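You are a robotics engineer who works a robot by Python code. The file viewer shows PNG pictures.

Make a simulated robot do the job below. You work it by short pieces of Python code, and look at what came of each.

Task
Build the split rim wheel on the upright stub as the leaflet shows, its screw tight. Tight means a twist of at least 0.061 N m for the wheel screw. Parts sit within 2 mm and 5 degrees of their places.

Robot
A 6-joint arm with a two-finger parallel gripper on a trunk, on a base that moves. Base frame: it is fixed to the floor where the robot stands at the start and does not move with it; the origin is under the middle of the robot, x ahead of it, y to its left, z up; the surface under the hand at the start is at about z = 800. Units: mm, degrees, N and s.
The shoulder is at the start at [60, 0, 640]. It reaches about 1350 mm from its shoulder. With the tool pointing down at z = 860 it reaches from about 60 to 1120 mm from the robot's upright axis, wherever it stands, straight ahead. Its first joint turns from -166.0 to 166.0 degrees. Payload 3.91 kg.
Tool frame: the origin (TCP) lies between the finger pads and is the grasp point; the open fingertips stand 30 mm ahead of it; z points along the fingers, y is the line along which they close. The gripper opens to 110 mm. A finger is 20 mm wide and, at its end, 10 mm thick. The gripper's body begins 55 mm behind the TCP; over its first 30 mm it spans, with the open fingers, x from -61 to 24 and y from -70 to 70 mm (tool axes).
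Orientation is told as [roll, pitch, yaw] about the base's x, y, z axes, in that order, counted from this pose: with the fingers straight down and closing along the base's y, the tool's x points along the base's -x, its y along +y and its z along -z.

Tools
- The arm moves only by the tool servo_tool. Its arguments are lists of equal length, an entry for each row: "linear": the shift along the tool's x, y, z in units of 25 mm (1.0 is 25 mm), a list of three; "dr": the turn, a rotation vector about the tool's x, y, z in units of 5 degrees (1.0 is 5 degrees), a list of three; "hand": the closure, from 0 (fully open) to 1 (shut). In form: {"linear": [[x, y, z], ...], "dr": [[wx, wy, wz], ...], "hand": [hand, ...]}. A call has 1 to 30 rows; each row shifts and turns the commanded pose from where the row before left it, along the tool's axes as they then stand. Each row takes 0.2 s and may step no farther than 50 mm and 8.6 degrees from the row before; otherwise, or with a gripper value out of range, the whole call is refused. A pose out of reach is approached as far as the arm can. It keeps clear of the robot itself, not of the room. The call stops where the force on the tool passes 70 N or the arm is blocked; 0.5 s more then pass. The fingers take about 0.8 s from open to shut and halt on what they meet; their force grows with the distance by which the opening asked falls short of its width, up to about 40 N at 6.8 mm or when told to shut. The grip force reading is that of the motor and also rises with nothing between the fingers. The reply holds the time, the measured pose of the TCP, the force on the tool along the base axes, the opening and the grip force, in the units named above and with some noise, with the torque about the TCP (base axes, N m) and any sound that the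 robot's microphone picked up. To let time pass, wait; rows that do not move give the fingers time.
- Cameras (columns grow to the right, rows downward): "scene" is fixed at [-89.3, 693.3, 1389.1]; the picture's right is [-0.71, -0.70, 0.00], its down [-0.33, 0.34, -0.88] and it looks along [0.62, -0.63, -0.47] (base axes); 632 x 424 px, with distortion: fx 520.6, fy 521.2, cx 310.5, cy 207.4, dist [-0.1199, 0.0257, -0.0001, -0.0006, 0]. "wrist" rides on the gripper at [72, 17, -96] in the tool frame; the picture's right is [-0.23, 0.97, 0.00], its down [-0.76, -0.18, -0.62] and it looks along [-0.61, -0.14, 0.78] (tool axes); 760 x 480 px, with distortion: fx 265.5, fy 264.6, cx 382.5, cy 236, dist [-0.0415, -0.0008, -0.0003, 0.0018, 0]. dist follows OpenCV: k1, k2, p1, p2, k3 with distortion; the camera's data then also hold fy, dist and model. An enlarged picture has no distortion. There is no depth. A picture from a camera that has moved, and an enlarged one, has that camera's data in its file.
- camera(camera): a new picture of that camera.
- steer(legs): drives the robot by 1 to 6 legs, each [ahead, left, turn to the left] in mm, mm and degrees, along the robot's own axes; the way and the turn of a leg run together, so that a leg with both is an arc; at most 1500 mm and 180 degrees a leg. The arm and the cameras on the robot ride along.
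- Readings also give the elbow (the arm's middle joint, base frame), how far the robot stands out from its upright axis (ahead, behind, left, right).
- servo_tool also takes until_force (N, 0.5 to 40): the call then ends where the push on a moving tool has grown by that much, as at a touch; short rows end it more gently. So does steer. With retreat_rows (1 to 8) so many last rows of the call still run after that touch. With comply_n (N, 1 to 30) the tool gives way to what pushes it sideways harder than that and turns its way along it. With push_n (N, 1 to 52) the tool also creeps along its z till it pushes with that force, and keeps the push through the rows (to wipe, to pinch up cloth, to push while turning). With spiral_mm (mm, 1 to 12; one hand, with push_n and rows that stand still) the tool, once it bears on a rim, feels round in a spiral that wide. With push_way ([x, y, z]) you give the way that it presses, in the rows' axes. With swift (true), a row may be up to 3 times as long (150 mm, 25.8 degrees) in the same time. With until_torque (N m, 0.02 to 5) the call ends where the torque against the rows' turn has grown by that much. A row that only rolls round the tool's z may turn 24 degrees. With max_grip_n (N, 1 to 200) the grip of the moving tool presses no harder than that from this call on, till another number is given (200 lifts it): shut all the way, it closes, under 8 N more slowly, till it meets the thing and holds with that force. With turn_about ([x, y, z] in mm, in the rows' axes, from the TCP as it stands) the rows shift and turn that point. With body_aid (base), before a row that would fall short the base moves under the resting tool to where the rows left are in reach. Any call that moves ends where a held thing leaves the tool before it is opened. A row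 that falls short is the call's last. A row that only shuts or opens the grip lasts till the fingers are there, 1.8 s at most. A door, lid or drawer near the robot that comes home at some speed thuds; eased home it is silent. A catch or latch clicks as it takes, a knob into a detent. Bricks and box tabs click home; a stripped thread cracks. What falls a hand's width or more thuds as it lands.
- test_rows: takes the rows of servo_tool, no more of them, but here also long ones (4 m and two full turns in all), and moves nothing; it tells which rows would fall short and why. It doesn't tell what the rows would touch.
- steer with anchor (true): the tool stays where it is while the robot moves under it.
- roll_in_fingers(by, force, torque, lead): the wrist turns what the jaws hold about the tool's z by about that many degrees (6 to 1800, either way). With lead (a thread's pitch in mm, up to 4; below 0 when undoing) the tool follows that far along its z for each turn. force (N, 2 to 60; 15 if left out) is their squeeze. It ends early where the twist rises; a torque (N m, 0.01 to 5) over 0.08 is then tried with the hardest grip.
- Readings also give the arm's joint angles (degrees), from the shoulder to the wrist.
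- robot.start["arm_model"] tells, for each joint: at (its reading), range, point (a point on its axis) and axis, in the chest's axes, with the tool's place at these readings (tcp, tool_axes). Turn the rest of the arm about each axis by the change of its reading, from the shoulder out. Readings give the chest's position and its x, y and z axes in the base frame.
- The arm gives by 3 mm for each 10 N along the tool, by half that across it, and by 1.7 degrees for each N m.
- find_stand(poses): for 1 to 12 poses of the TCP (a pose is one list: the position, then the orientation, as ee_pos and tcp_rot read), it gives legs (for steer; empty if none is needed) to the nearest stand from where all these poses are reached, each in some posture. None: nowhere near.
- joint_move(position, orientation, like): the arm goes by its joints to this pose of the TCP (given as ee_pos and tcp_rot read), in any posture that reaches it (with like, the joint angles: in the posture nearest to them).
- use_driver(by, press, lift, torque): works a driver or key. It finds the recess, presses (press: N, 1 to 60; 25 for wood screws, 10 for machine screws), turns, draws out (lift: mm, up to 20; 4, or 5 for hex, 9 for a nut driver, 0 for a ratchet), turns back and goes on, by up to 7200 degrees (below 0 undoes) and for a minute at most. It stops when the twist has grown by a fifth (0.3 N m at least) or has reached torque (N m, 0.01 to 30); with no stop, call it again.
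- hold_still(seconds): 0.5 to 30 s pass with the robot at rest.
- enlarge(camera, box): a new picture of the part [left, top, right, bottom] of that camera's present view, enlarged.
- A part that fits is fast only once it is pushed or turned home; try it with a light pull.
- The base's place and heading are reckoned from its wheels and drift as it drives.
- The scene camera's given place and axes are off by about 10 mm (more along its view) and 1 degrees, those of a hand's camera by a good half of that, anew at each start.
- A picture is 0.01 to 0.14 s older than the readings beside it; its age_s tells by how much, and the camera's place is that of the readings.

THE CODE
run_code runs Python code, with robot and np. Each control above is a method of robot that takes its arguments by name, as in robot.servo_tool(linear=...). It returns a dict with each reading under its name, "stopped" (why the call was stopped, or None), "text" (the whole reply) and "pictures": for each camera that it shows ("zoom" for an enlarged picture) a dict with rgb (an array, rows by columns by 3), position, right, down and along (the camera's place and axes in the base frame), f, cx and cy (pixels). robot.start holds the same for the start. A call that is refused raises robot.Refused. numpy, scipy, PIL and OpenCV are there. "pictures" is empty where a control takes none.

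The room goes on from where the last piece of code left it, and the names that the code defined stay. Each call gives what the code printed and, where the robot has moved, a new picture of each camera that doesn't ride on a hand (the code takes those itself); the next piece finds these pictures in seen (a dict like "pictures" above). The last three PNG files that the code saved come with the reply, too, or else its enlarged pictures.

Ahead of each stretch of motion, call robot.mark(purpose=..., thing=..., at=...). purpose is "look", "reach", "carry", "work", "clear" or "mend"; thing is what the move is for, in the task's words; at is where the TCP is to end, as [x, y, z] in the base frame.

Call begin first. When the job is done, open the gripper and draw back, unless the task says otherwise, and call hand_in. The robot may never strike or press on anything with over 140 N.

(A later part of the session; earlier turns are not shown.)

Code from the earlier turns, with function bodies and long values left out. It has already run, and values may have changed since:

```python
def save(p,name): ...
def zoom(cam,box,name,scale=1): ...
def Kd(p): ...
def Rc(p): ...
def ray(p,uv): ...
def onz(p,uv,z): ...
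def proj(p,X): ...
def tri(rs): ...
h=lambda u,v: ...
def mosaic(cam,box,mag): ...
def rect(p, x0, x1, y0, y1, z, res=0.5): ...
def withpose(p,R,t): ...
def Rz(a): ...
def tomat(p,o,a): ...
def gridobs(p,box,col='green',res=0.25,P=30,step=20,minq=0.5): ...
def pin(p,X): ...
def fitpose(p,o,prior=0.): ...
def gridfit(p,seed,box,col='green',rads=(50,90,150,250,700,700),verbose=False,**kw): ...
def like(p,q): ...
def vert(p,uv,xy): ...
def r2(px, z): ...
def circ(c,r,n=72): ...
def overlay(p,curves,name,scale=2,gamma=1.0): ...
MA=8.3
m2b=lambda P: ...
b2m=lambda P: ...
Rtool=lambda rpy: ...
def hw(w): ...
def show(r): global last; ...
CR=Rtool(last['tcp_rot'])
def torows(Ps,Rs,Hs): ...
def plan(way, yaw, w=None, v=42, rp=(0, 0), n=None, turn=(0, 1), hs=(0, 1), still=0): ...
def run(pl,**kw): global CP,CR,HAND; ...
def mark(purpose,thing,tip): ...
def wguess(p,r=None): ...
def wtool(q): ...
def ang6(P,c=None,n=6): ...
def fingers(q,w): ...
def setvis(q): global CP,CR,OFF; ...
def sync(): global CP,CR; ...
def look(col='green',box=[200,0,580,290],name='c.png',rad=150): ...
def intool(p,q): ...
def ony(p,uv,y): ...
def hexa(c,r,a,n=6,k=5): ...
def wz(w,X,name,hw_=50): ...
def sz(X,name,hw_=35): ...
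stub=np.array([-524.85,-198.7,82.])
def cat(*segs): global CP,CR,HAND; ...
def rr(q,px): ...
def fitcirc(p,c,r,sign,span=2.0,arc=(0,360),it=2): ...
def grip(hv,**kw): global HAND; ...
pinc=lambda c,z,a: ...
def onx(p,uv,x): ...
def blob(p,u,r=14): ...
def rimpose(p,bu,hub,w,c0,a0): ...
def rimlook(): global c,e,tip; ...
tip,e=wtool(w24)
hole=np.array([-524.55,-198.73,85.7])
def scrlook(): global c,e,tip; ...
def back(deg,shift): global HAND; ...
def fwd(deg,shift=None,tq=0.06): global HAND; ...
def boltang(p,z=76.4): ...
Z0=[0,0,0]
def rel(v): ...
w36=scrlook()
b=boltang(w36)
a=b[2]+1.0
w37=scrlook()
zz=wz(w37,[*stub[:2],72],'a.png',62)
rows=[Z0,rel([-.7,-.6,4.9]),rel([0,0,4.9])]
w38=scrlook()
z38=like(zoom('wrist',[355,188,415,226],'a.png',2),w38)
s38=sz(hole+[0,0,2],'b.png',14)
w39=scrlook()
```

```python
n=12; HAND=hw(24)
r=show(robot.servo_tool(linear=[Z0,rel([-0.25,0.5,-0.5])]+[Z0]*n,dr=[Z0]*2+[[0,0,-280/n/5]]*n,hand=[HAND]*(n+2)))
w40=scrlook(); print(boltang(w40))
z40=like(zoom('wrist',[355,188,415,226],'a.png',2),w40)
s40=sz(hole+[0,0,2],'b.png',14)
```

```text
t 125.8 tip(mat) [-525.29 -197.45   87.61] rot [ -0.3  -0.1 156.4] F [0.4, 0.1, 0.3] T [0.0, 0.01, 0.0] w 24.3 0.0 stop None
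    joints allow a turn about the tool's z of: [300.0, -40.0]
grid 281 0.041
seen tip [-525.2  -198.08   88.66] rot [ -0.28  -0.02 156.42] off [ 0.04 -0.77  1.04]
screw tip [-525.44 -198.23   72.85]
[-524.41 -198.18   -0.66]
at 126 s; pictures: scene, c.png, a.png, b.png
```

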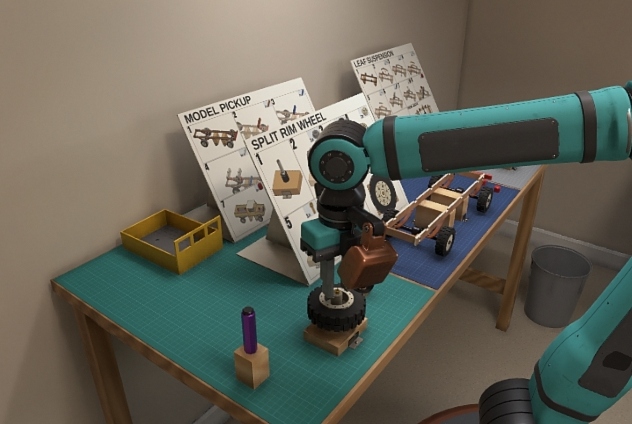

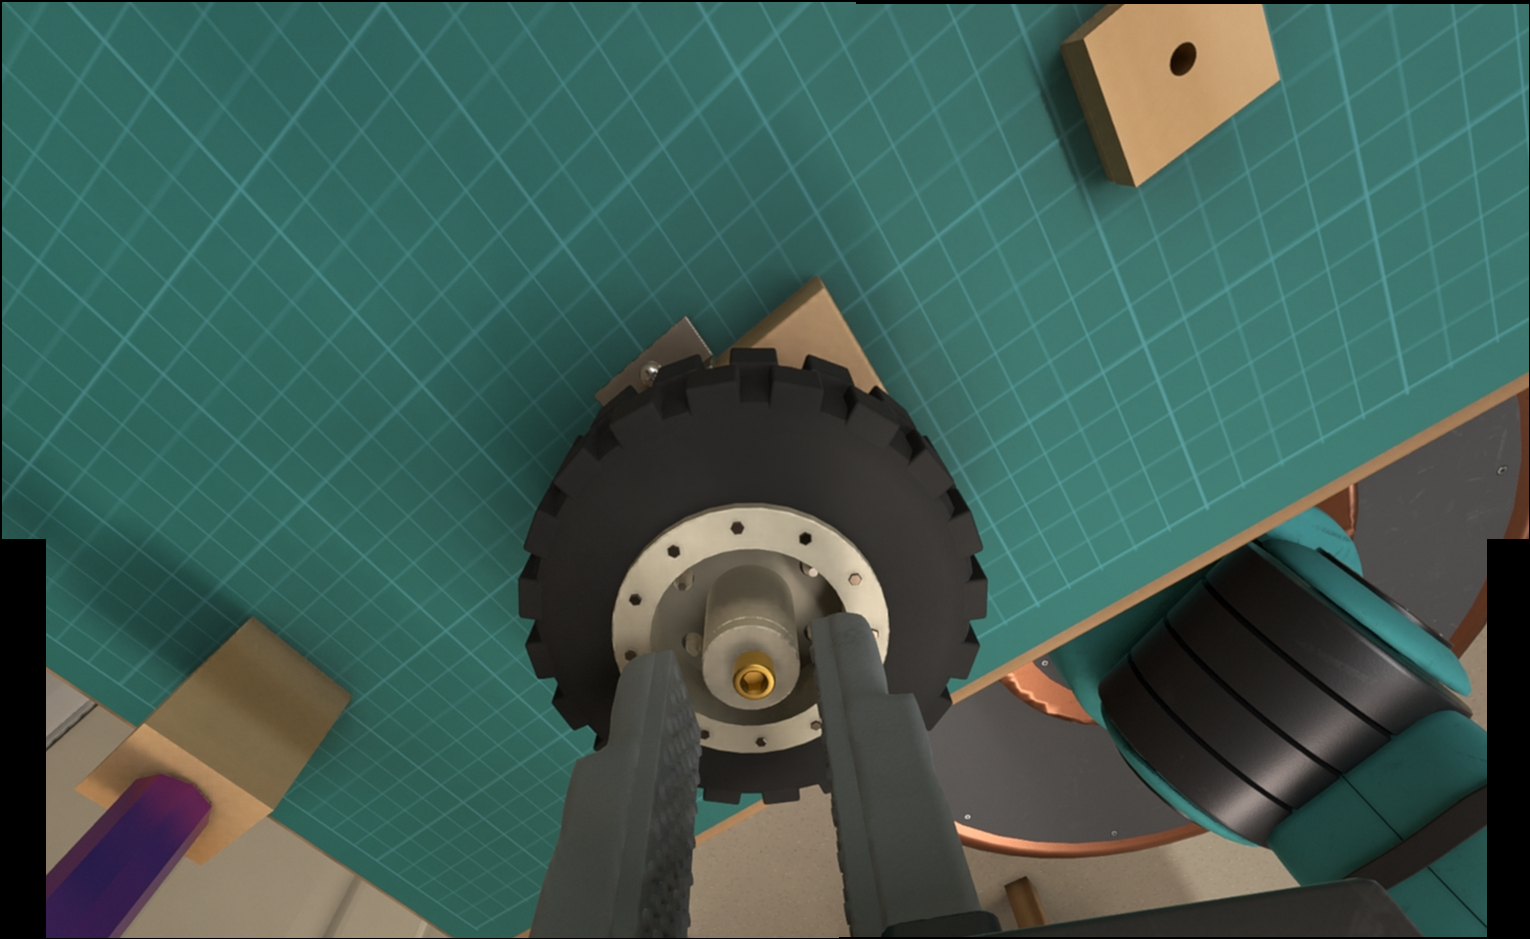

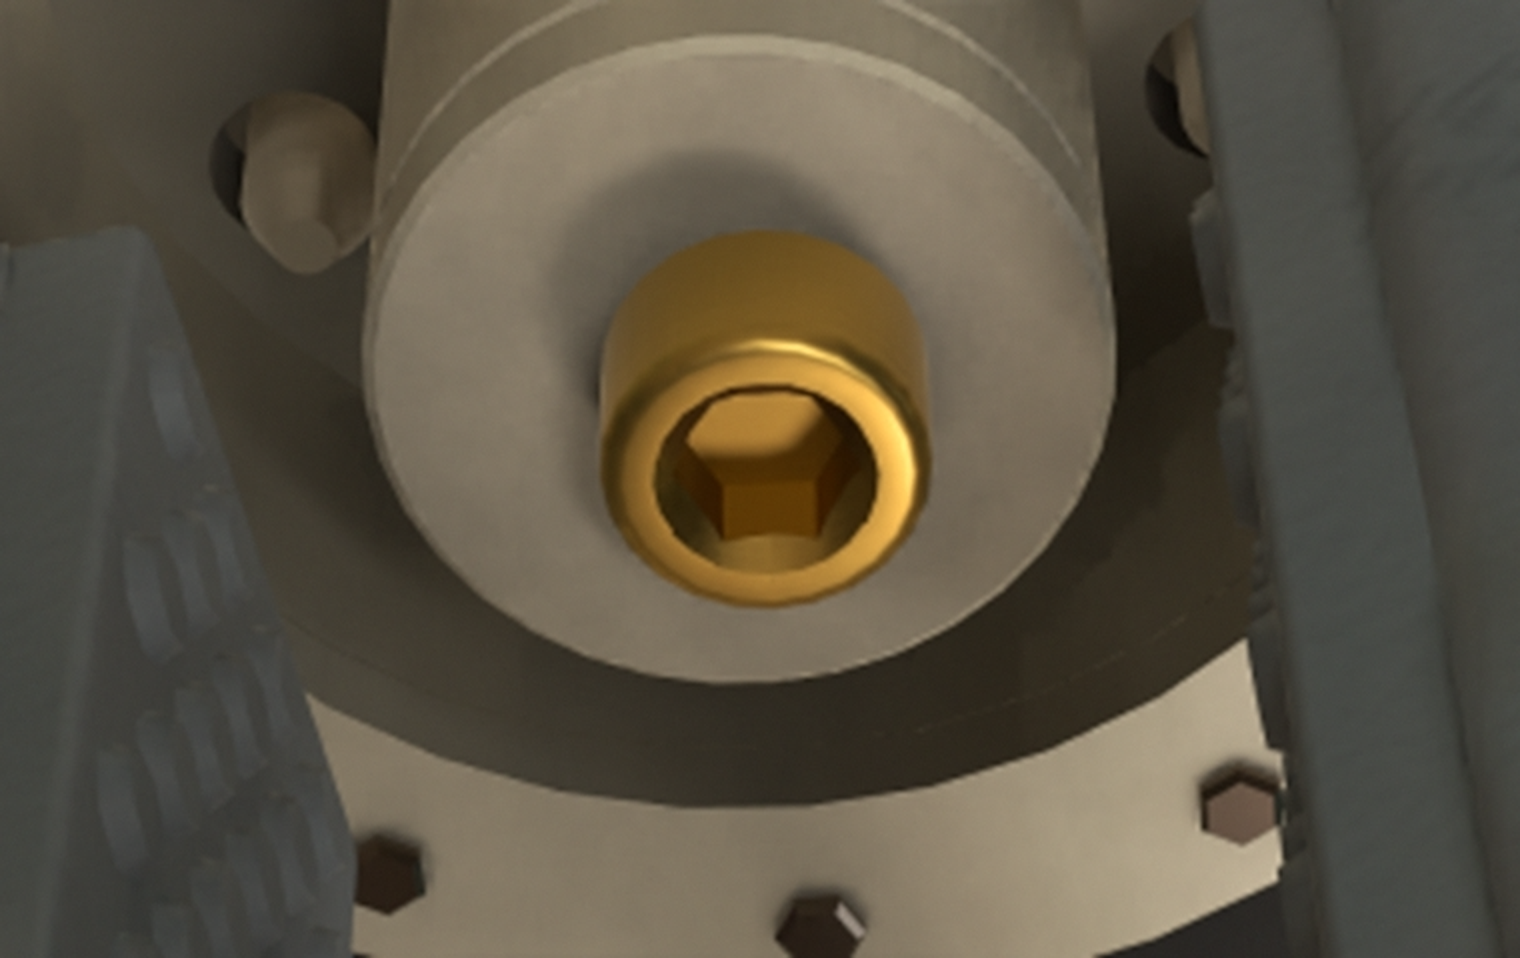

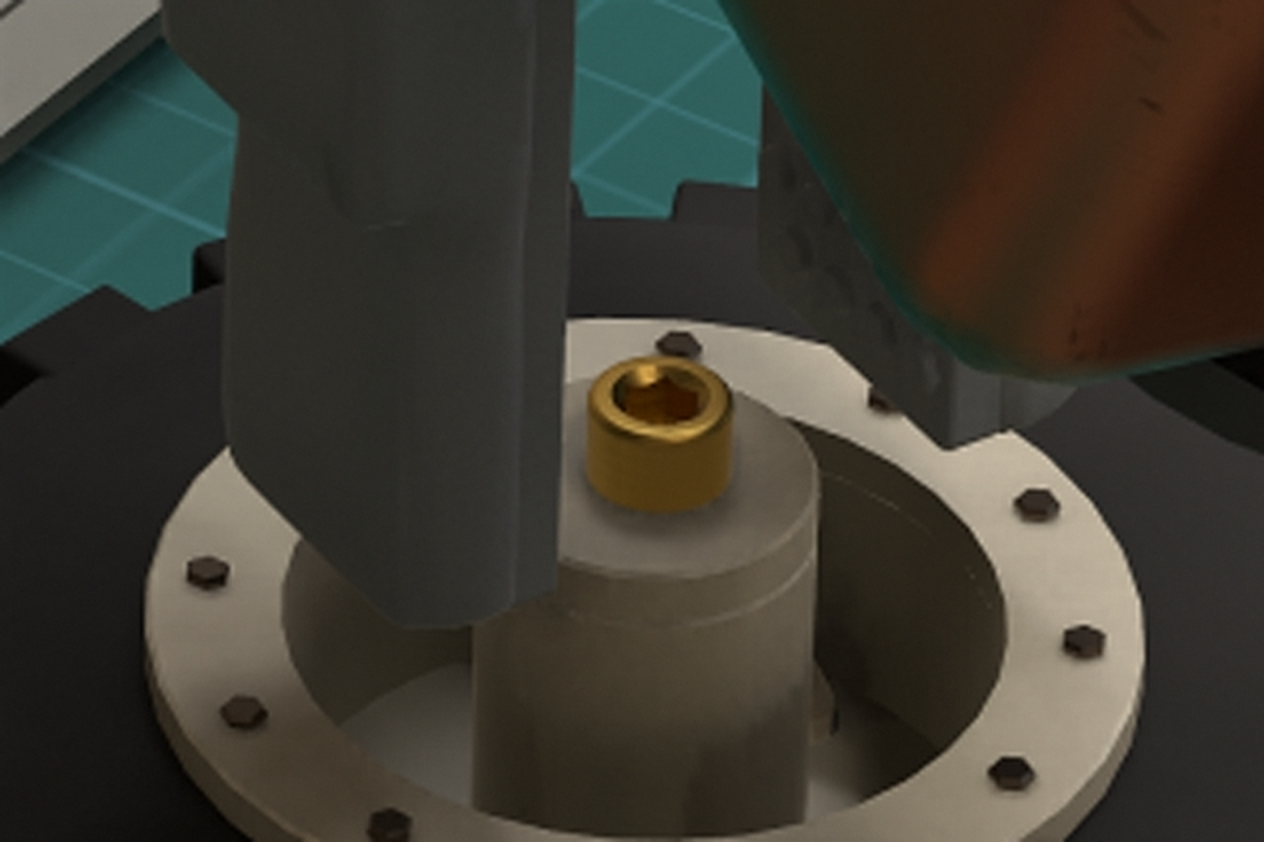

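```python
print(tri([ray(z40,h(766,479)),ray(s40,h(662,395))]))
r=show(robot.servo_tool(linear=[rel([0.15,-0.3,-1.1])],dr=[Z0],hand=[HAND]))
w41=scrlook()
if 86.7<tip[2]<88.0:
    n=28; HAND=1.0
    r=show(robot.servo_tool(linear=[Z0]*(n+1),dr=[Z0]+[[0,0,10/5]]*n,hand=[1.0]*(n+1),until_torque=0.09,max_grip_n=200))
    w42=scrlook(); print(boltang(w42))
    z42=like(zoom('wrist',[355,188,415,226],'a.png',2),w42)
```

```text
(array([-524.98, -198.82,   90.81]), [np.float64(0.0045981869198041675), np.float64(0.00459818691971795)])
t 126.4 tip(mat) [-524.9  -197.61   86.71] rot [ -0.3  -0.1 156.3] F [-0.2, -1.1, 0.2] T [0.01, 0.02, -0.04] w 24.3 0.1 stop None
    joints allow a turn about the tool's z of: [300.0, -40.0]
grid 279 0.041
seen tip [-525.19 -198.72   87.77] rot [ -0.25  -0.03 156.33] off [-0.33 -1.24  1.06]
screw tip [-525.44 -198.88   71.97]
t 128.5 tip(mat) [-524.76 -197.32   86.31] rot [  0.   -0.3 122. ] F [0.1, 2.0, 0.7] T [0.04, -0.02, -0.01] w 7.1 40.4 stop stopped in row 6: the torque grew by the amount asked; the commanded pose is now the measured one
    joints allow a turn about the tool's z of: [270.0, -70.0]
    stopped in row 6: the torque grew by the amount asked; the commanded pose is now the measured one
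grid 305 0.042
seen tip [-524.95 -198.31   87.3 ] rot [  0.05  -0.31 121.85] off [-0.08 -1.12  0.99]
screw tip [-525.35 -198.28   71.5 ]
[-524.47 -198.04   -1.  ]
at 129 s; pictures: scene, c.png, a.png
```

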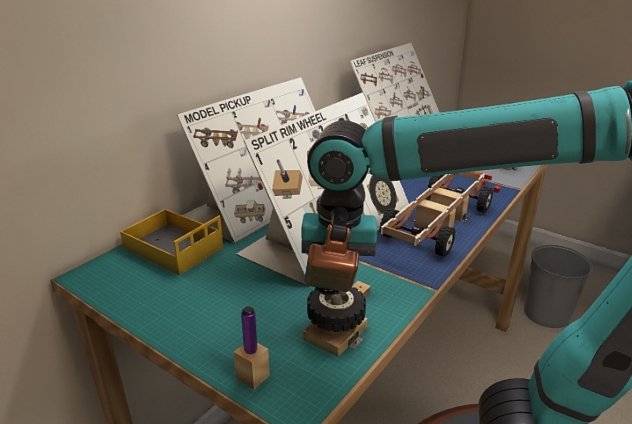

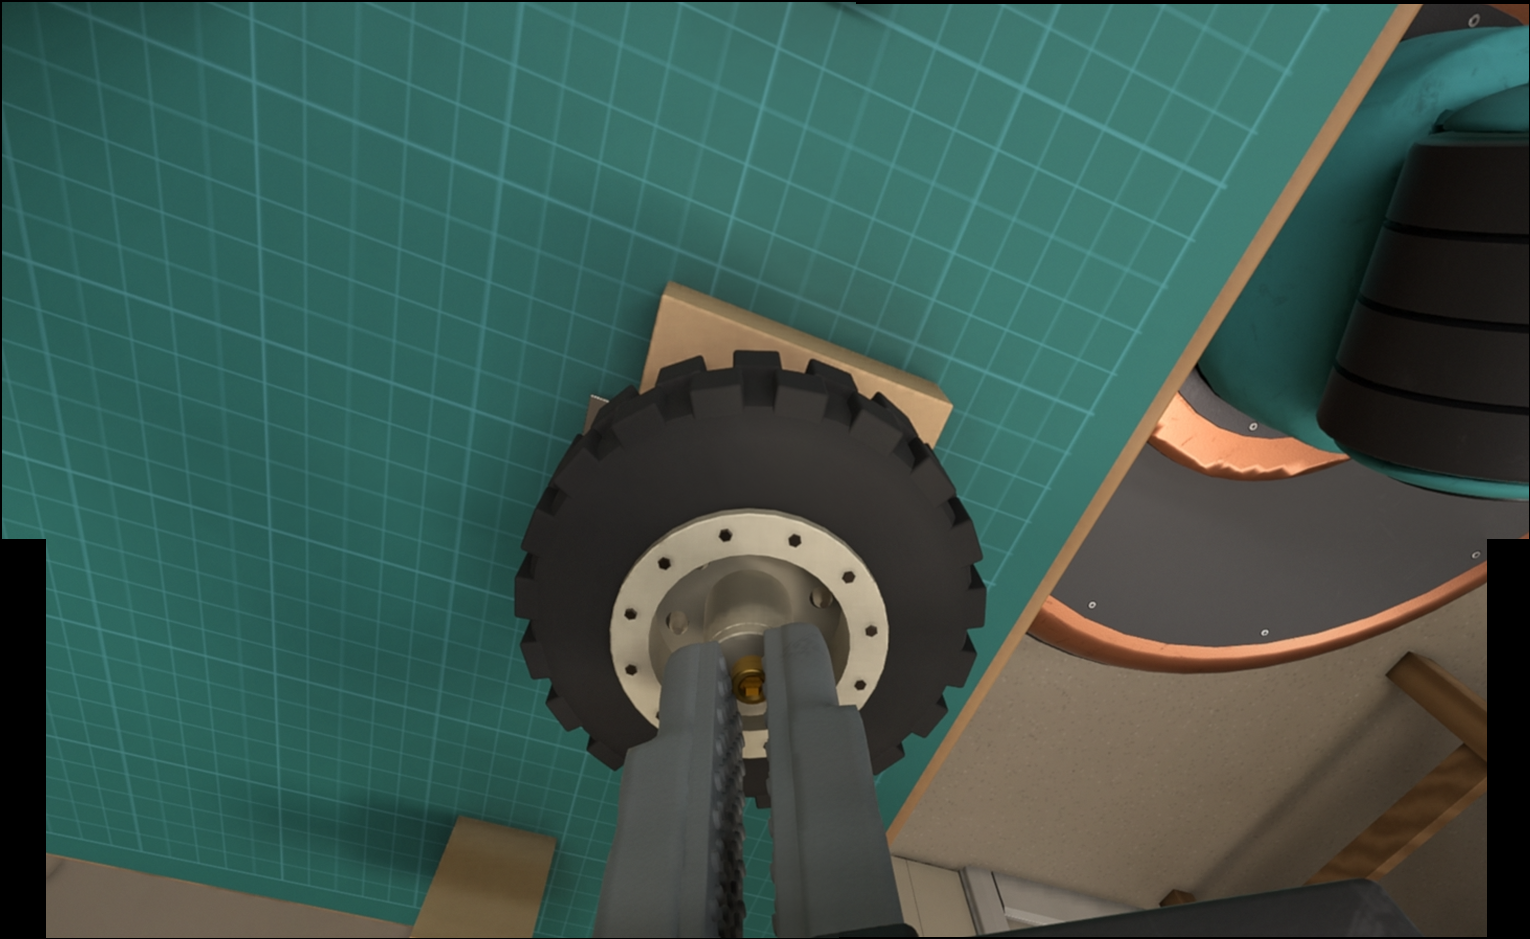

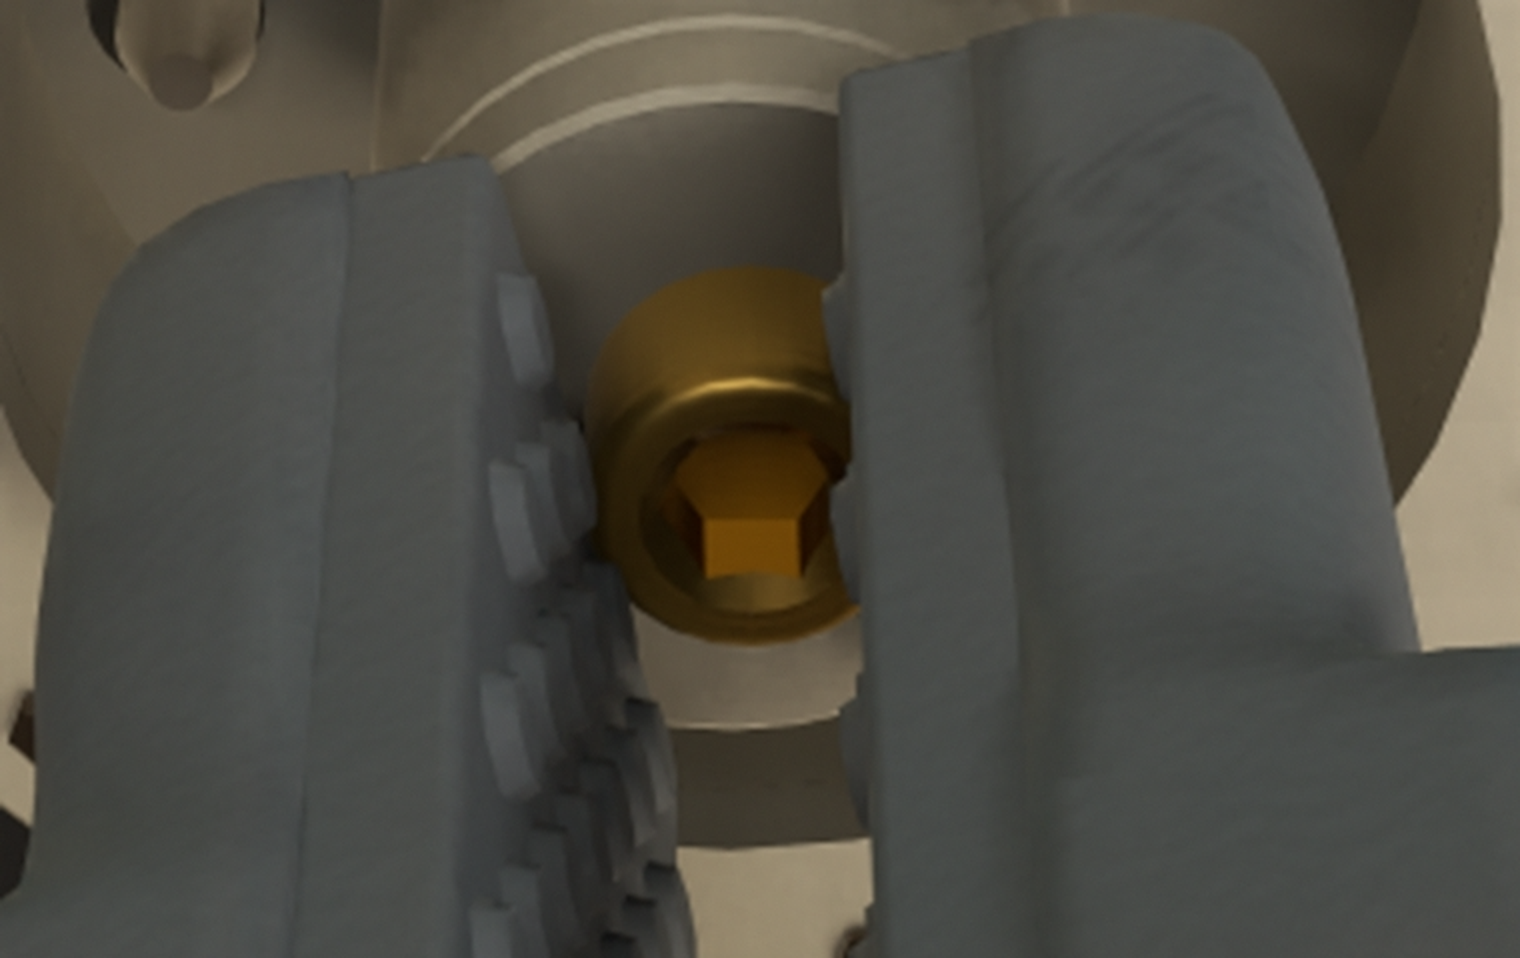

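```python
r=show(robot.servo_tool(linear=[Z0]*4,dr=[[0,0,0.75/5]]*4,hand=[1.0]*4,until_torque=0.16))
T=[r['torque'][2]]
if not r['stopped']:
    for i in range(3):
        r=show(robot.hold_still(seconds=0.5)); T.append(r['torque'][2])
print(T,np.mean(T))
w43=scrlook(); print(boltang(w43))
z43=like(zoom('wrist',[355,188,415,226],'a.png',2),w43)
```

```text
t 130.1 tip(mat) [-524.68 -197.44   86.31] rot [  0.1  -0.5 119.8] F [-3.4, 0.6, 2.6] T [0.01, 0.02, 0.1] w 7.1 39.5 stop None
    joints allow a turn about the tool's z of: [260.0, -70.0]
t 130.6 tip(mat) [-524.58 -197.45   86.31] rot [  0.1  -0.7 119.5] F [-1.5, -0.1, 1.3] T [0.01, 0.04, 0.02] w 7.1 39.6 stop None
    mean force: [-1.8, 0.11, 2.19]
t 131.1 tip(mat) [-524.58 -197.45   86.31] rot [  0.1  -0.7 119.5] F [-2.0, 0.1, 2.9] T [0.02, 0.05, -0.02] w 7.1 40.2 stop None
    mean force: [-2.2, -0.45, 2.63]
t 131.6 tip(mat) [-524.58 -197.45   86.31] rot [  0.1  -0.7 119.5] F [-2.7, -0.6, 3.6] T [0.03, 0.05, 0.02] w 7.1 40.4 stop None
    mean force: [-2.64, -0.38, 2.06]
[0.1, 0.02, -0.02, 0.02] 0.030000000000000002
grid 310 0.044
seen tip [-524.89 -198.35   87.27] rot [  0.13  -0.54 119.57] off [-0.12 -1.12  0.96]
screw tip [-525.34 -198.26   71.47]
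[-524.43 -198.12   -1.16]
at 132 s; pictures: scene, c.png, a.png
```

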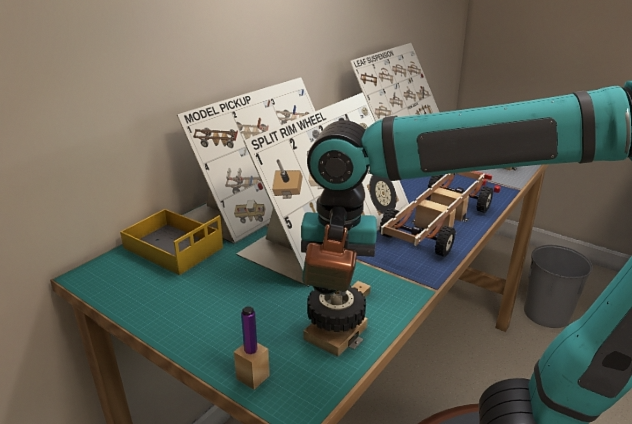

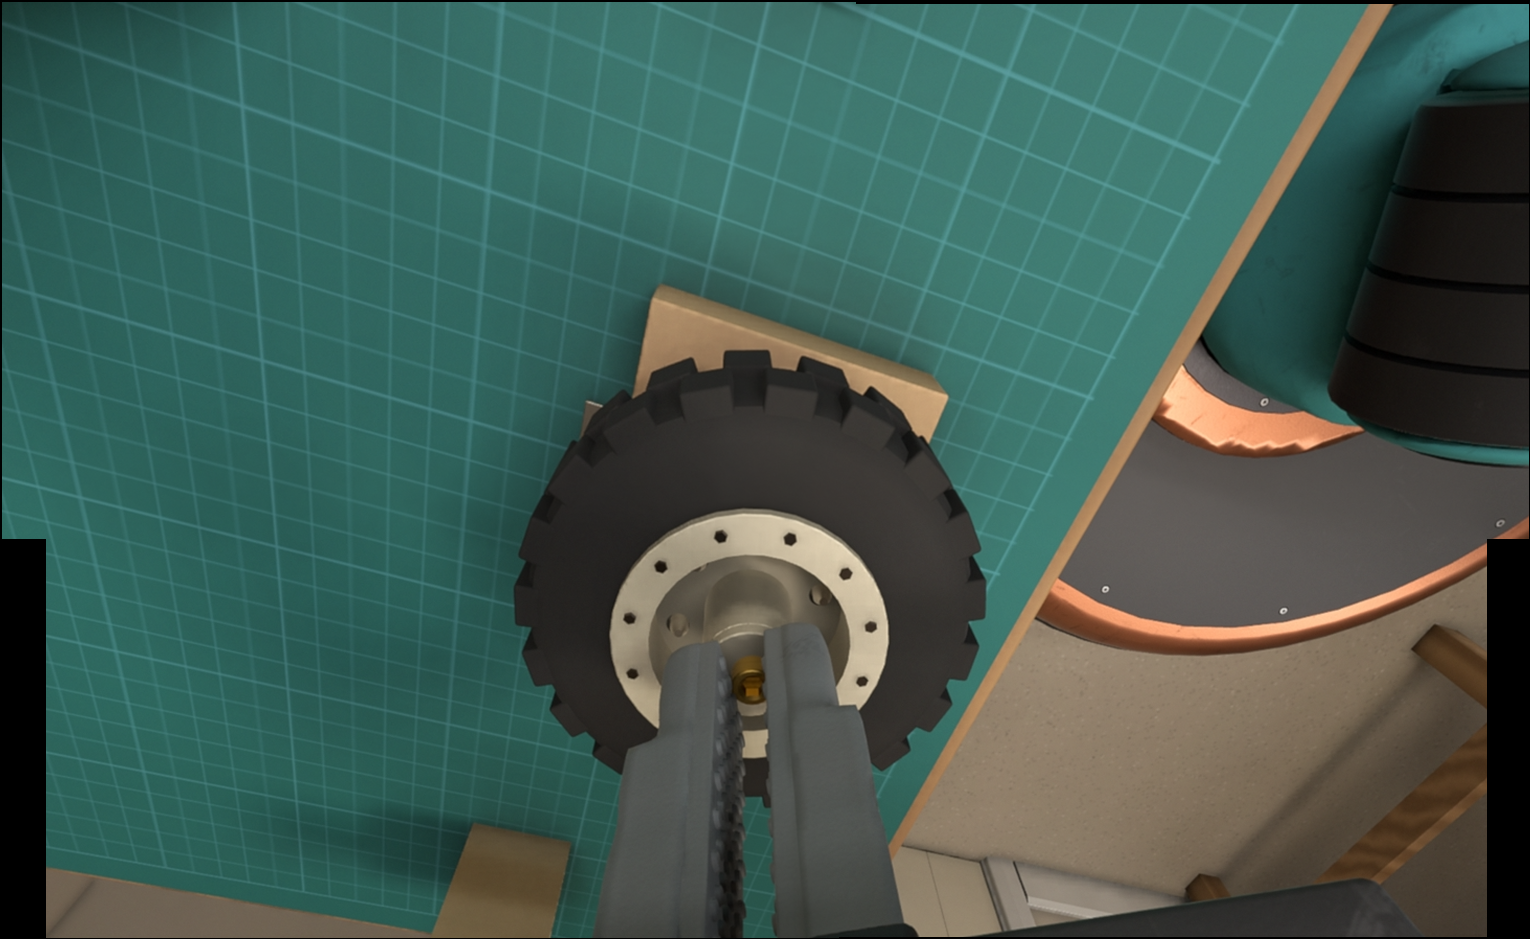

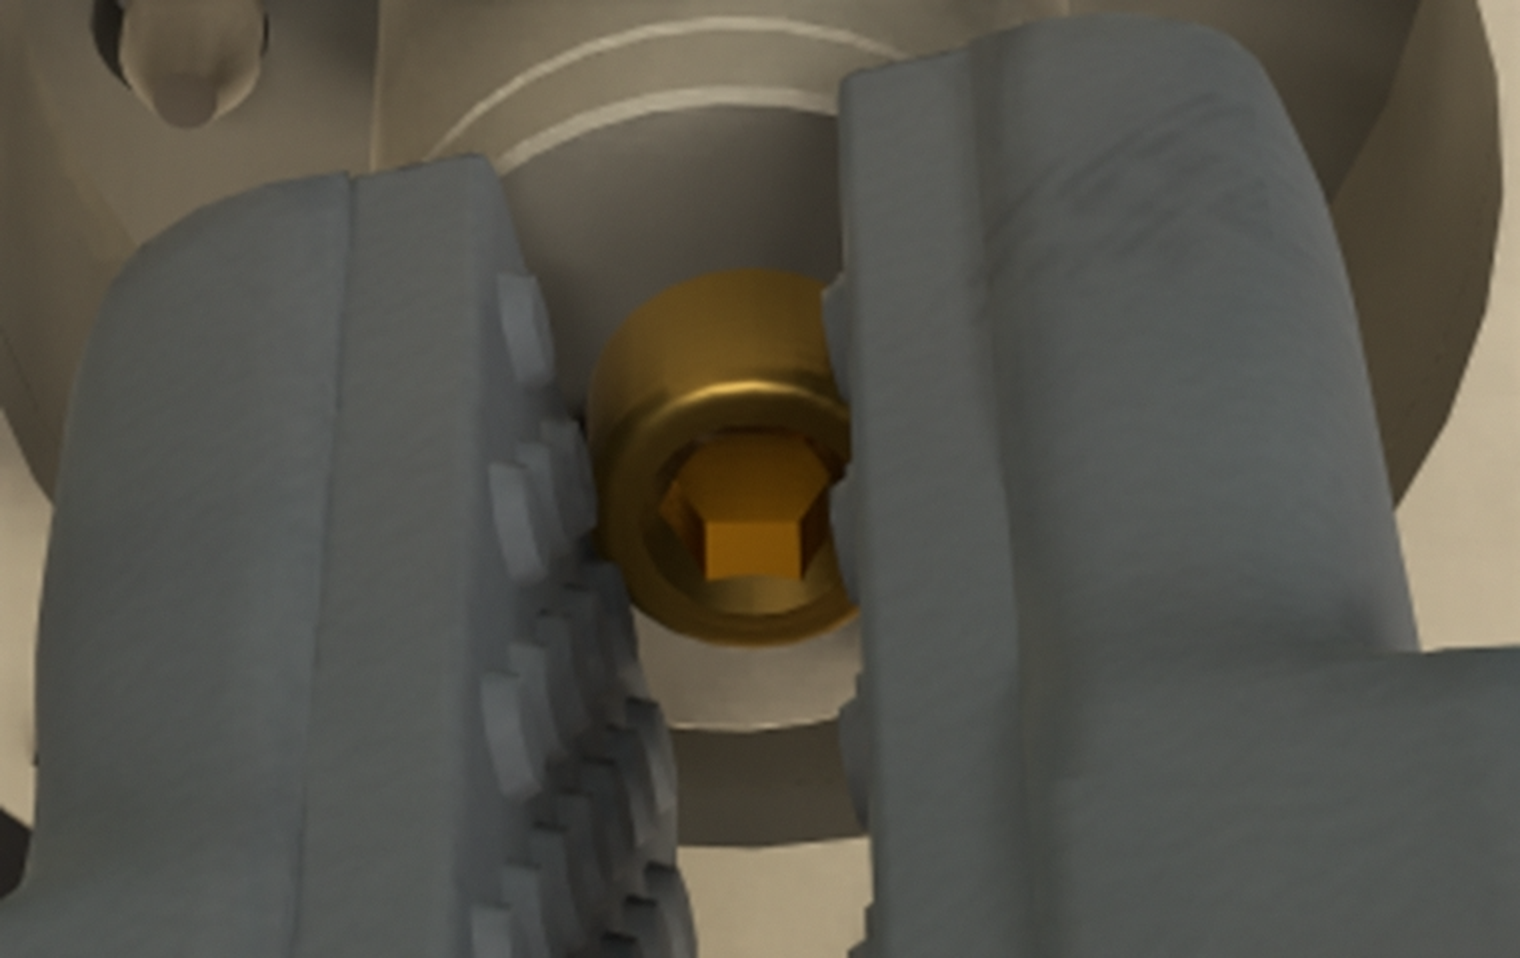

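```python
r=show(robot.servo_tool(linear=[Z0]*10,dr=[[0,0,2/5]]*10,hand=[1.0]*10,until_torque=0.125))
w44=scrlook(); print(boltang(w44))
z44=like(zoom('wrist',[355,188,415,226],'a.png',2),w44)
```

```text
t 135.6 tip(mat) [-524.73 -197.13   86.21] rot [ 0.2 -0.3 99.7] F [1.3, -0.7, 2.1] T [0.04, -0.03, 0.07] w 7.2 39.9 stop None
    joints allow a turn about the tool's z of: [240.0, -90.0]
grid 312 0.058
seen tip [-524.79 -198.21   87.21] rot [ 0.22 -0.09 99.83] off [ 0.06 -1.11  1.  ]
screw tip [-525.18 -198.09   71.41]
[-524.45 -198.14   -1.36]
at 136 s; pictures: scene, c.png, a.png
```

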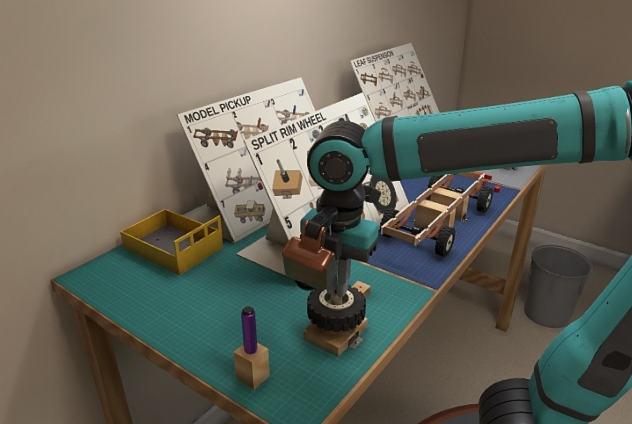

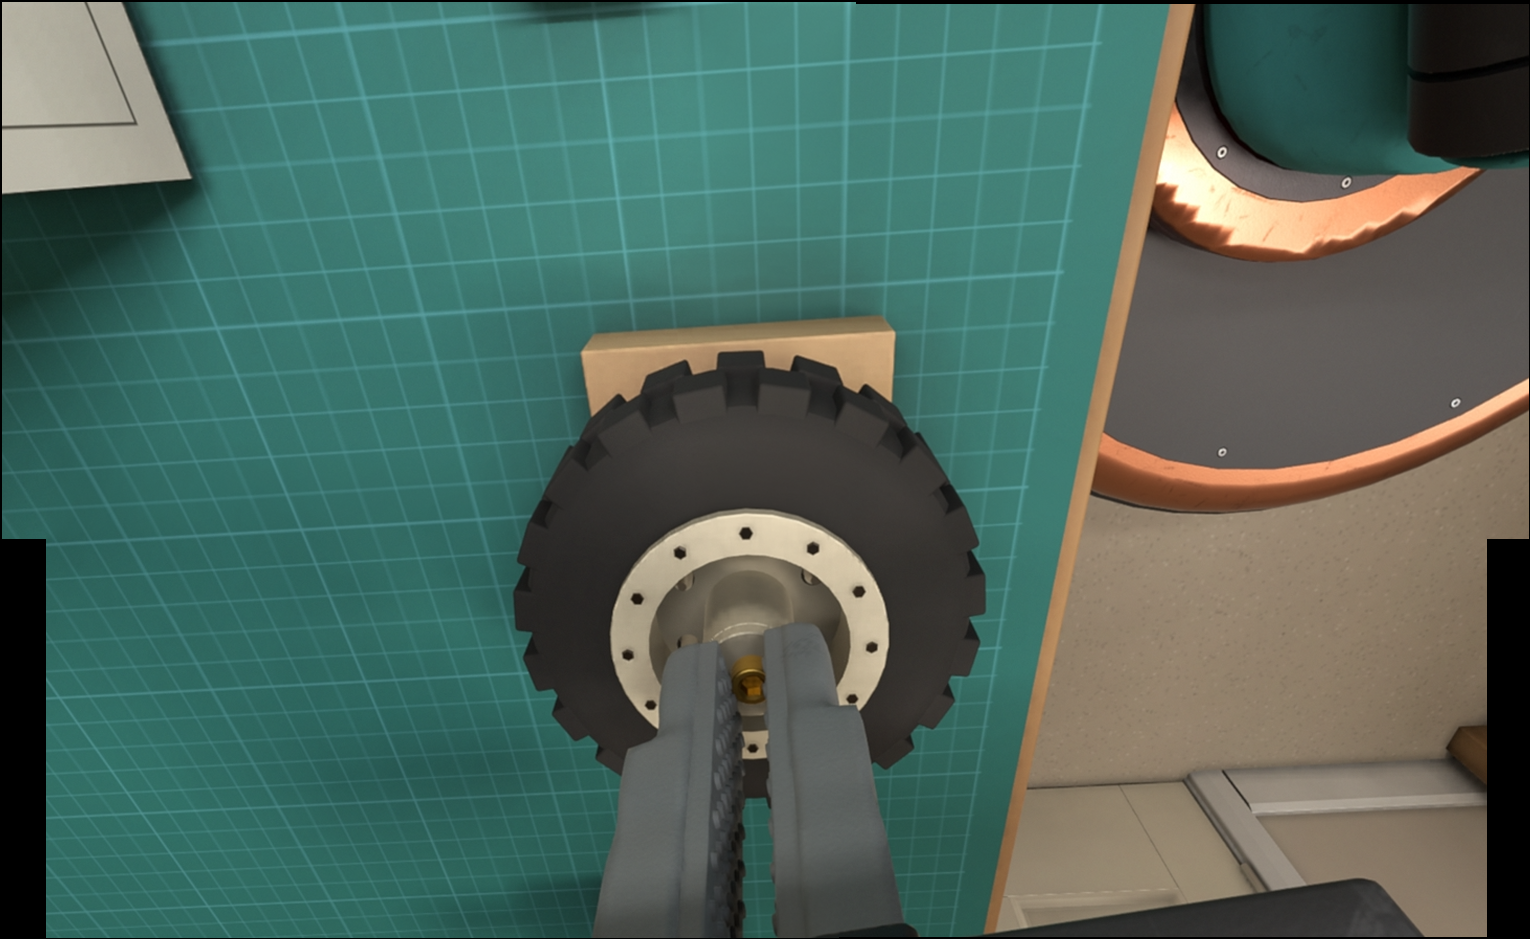

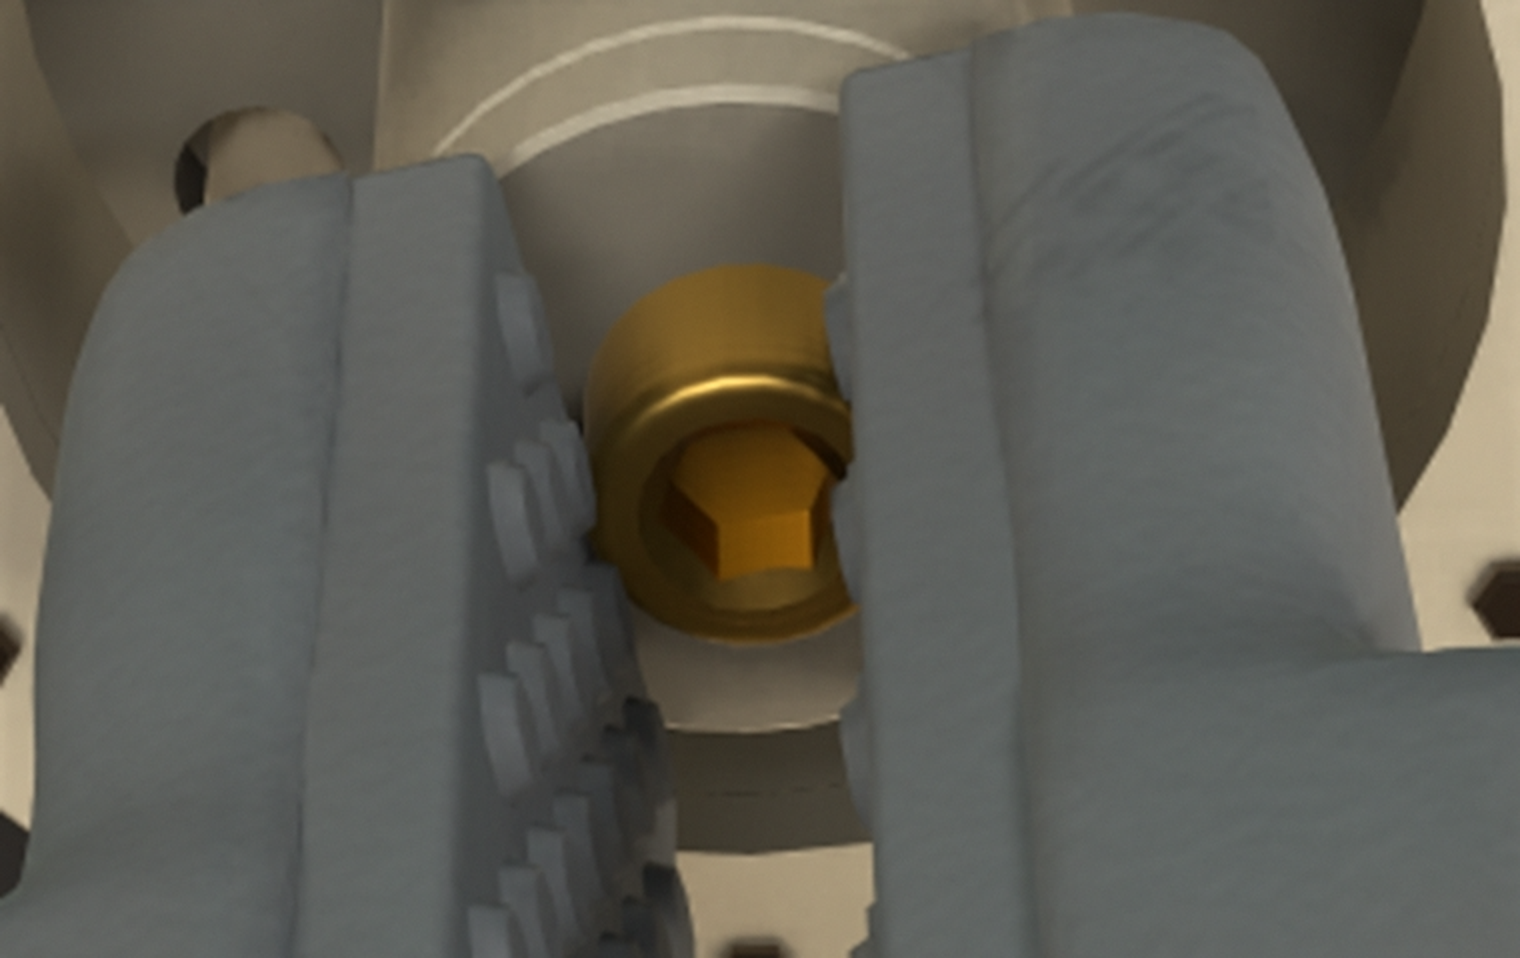

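```python
r=show(robot.hold_still(seconds=0.5))
r=show(robot.servo_tool(linear=[Z0]*6,dr=[Z0]+[[0,0,1/5]]*5,hand=[1.0]*6,until_torque=0.08))
w45=scrlook(); print(boltang(w45))
z45=like(zoom('wrist',[355,188,415,226],'a.png',2),w45)
```

```text
t 136.1 tip(mat) [-524.73 -197.13   86.21] rot [ 0.3 -0.2 99.6] F [1.9, -0.4, 2.0] T [-0.03, -0.04, 0.05] w 7.2 39.8 stop None
    mean force: [2.28, 0.04, 2.92]
t 138.0 tip(mat) [-524.73 -197.13   86.21] rot [-0.1 -0.2 94.7] F [0.7, 2.2, 3.6] T [0.03, -0.01, 0.08] w 7.2 39.6 stop None
    joints allow a turn about the tool's z of: [240.0, -100.0]
grid 300 0.058
seen tip [-524.74 -198.14   87.22] rot [ 0.05 -0.16 94.79] off [ 0.03 -1.09  1.01]
screw tip [-525.08 -197.96   71.42]
[-524.37 -198.14   -1.68]
at 138 s; pictures: scene, c.png, a.png
```

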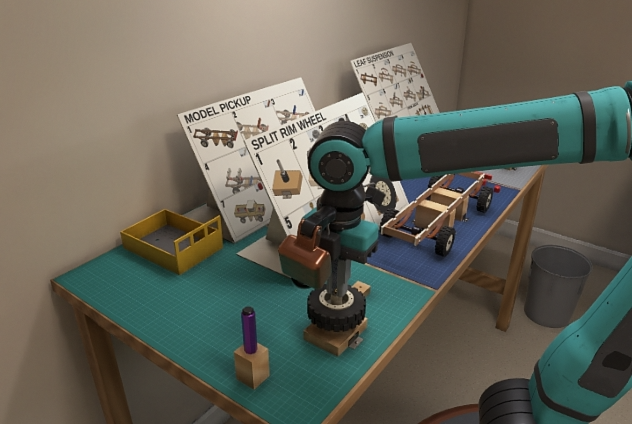

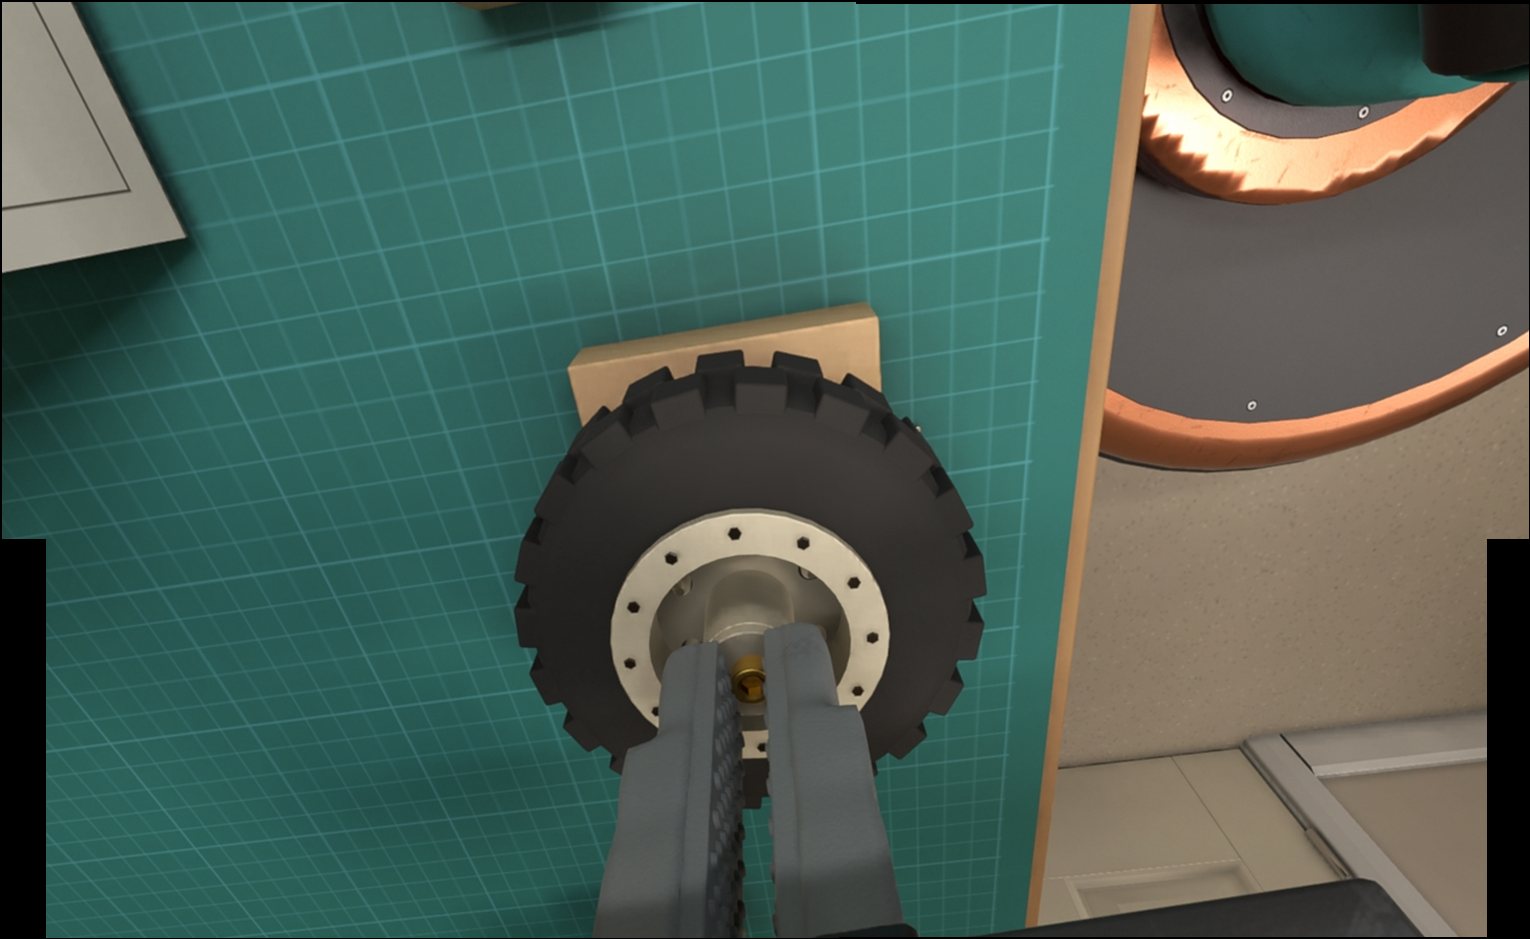

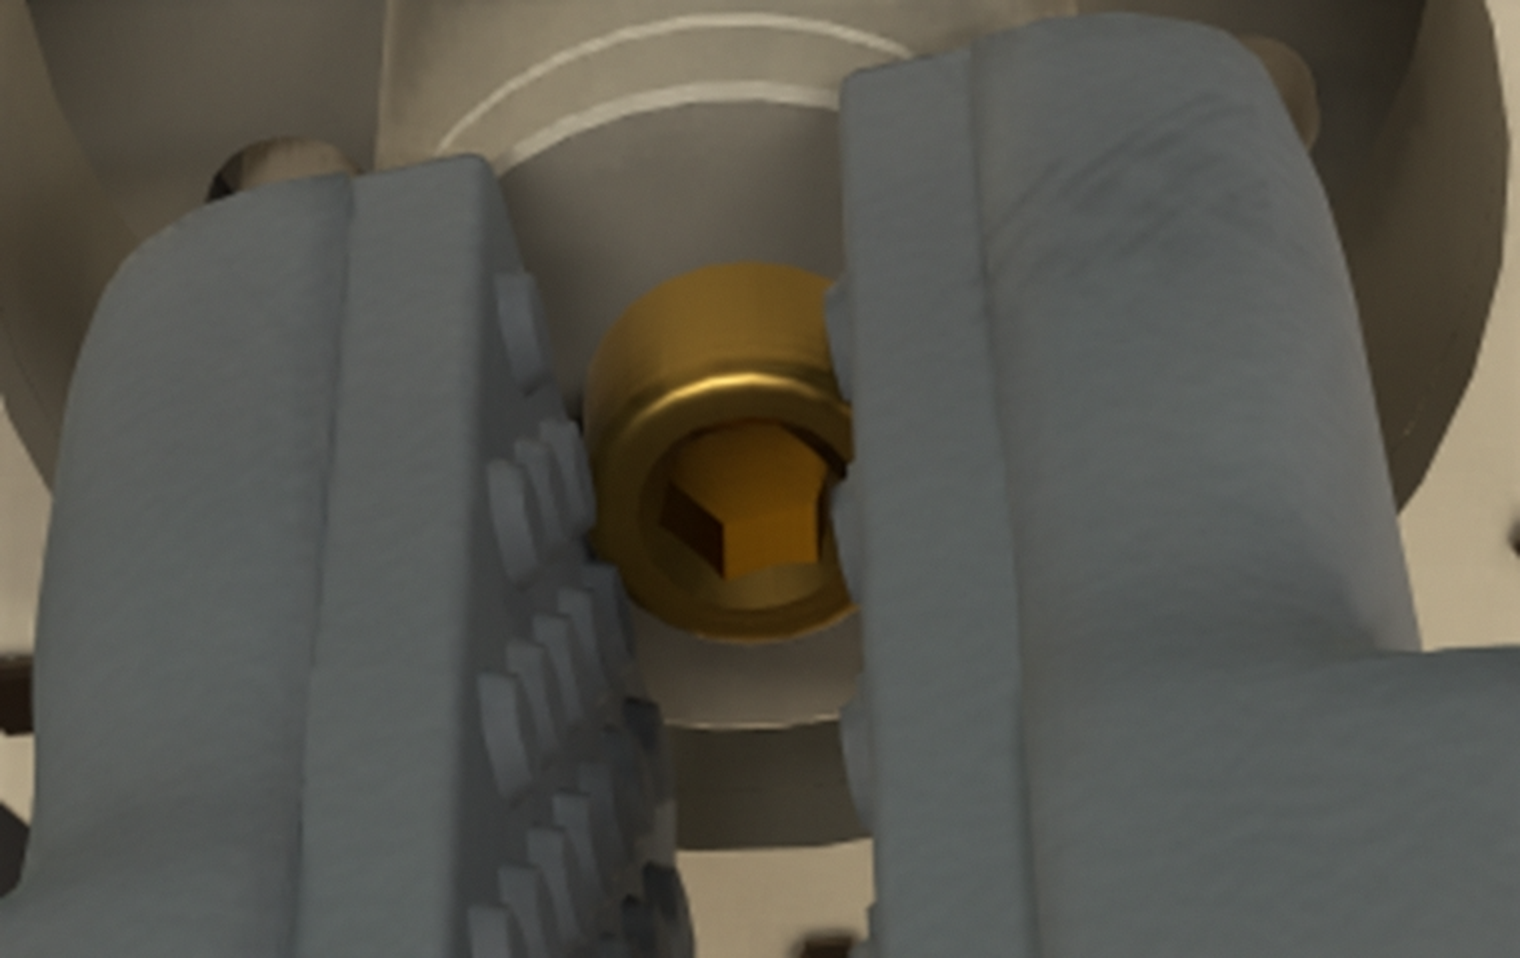

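```python
r=show(robot.hold_still(seconds=1.0))
r=show(robot.servo_tool(linear=[Z0]*4,dr=[Z0]+[[0,0,6/5]]*3,hand=[1.0]*4,until_torque=0.10))
w46=scrlook(); print(boltang(w46))
z46=like(zoom('wrist',[355,188,415,226],'a.png',2),w46)
```

```text
t 139.0 tip(mat) [-524.73 -197.13   86.21] rot [-0.1 -0.3 94.6] F [-0.5, 2.0, 3.3] T [0.05, 0.01, 0.05] w 7.2 39.7 stop None
    mean force: [0.44, 2.39, 2.83]
t 140.3 tip(mat) [-523.91 -197.04   86.41] rot [ 0.  -0.4 76.8] F [1.4, 0.6, 0.3] T [0.02, -0.05, 0.05] w 7.0 40.0 stop None
    joints allow a turn about the tool's z of: [220.0, -110.0]
grid 283 0.044
seen tip [-524.54 -198.4    87.16] rot [ 0.13 -0.29 76.79] off [-0.59 -1.52  0.75]
screw tip [-524.82 -198.09   71.37]
[-524.43 -198.1    -1.47]
at 140 s; pictures: scene, c.png, a.png
```

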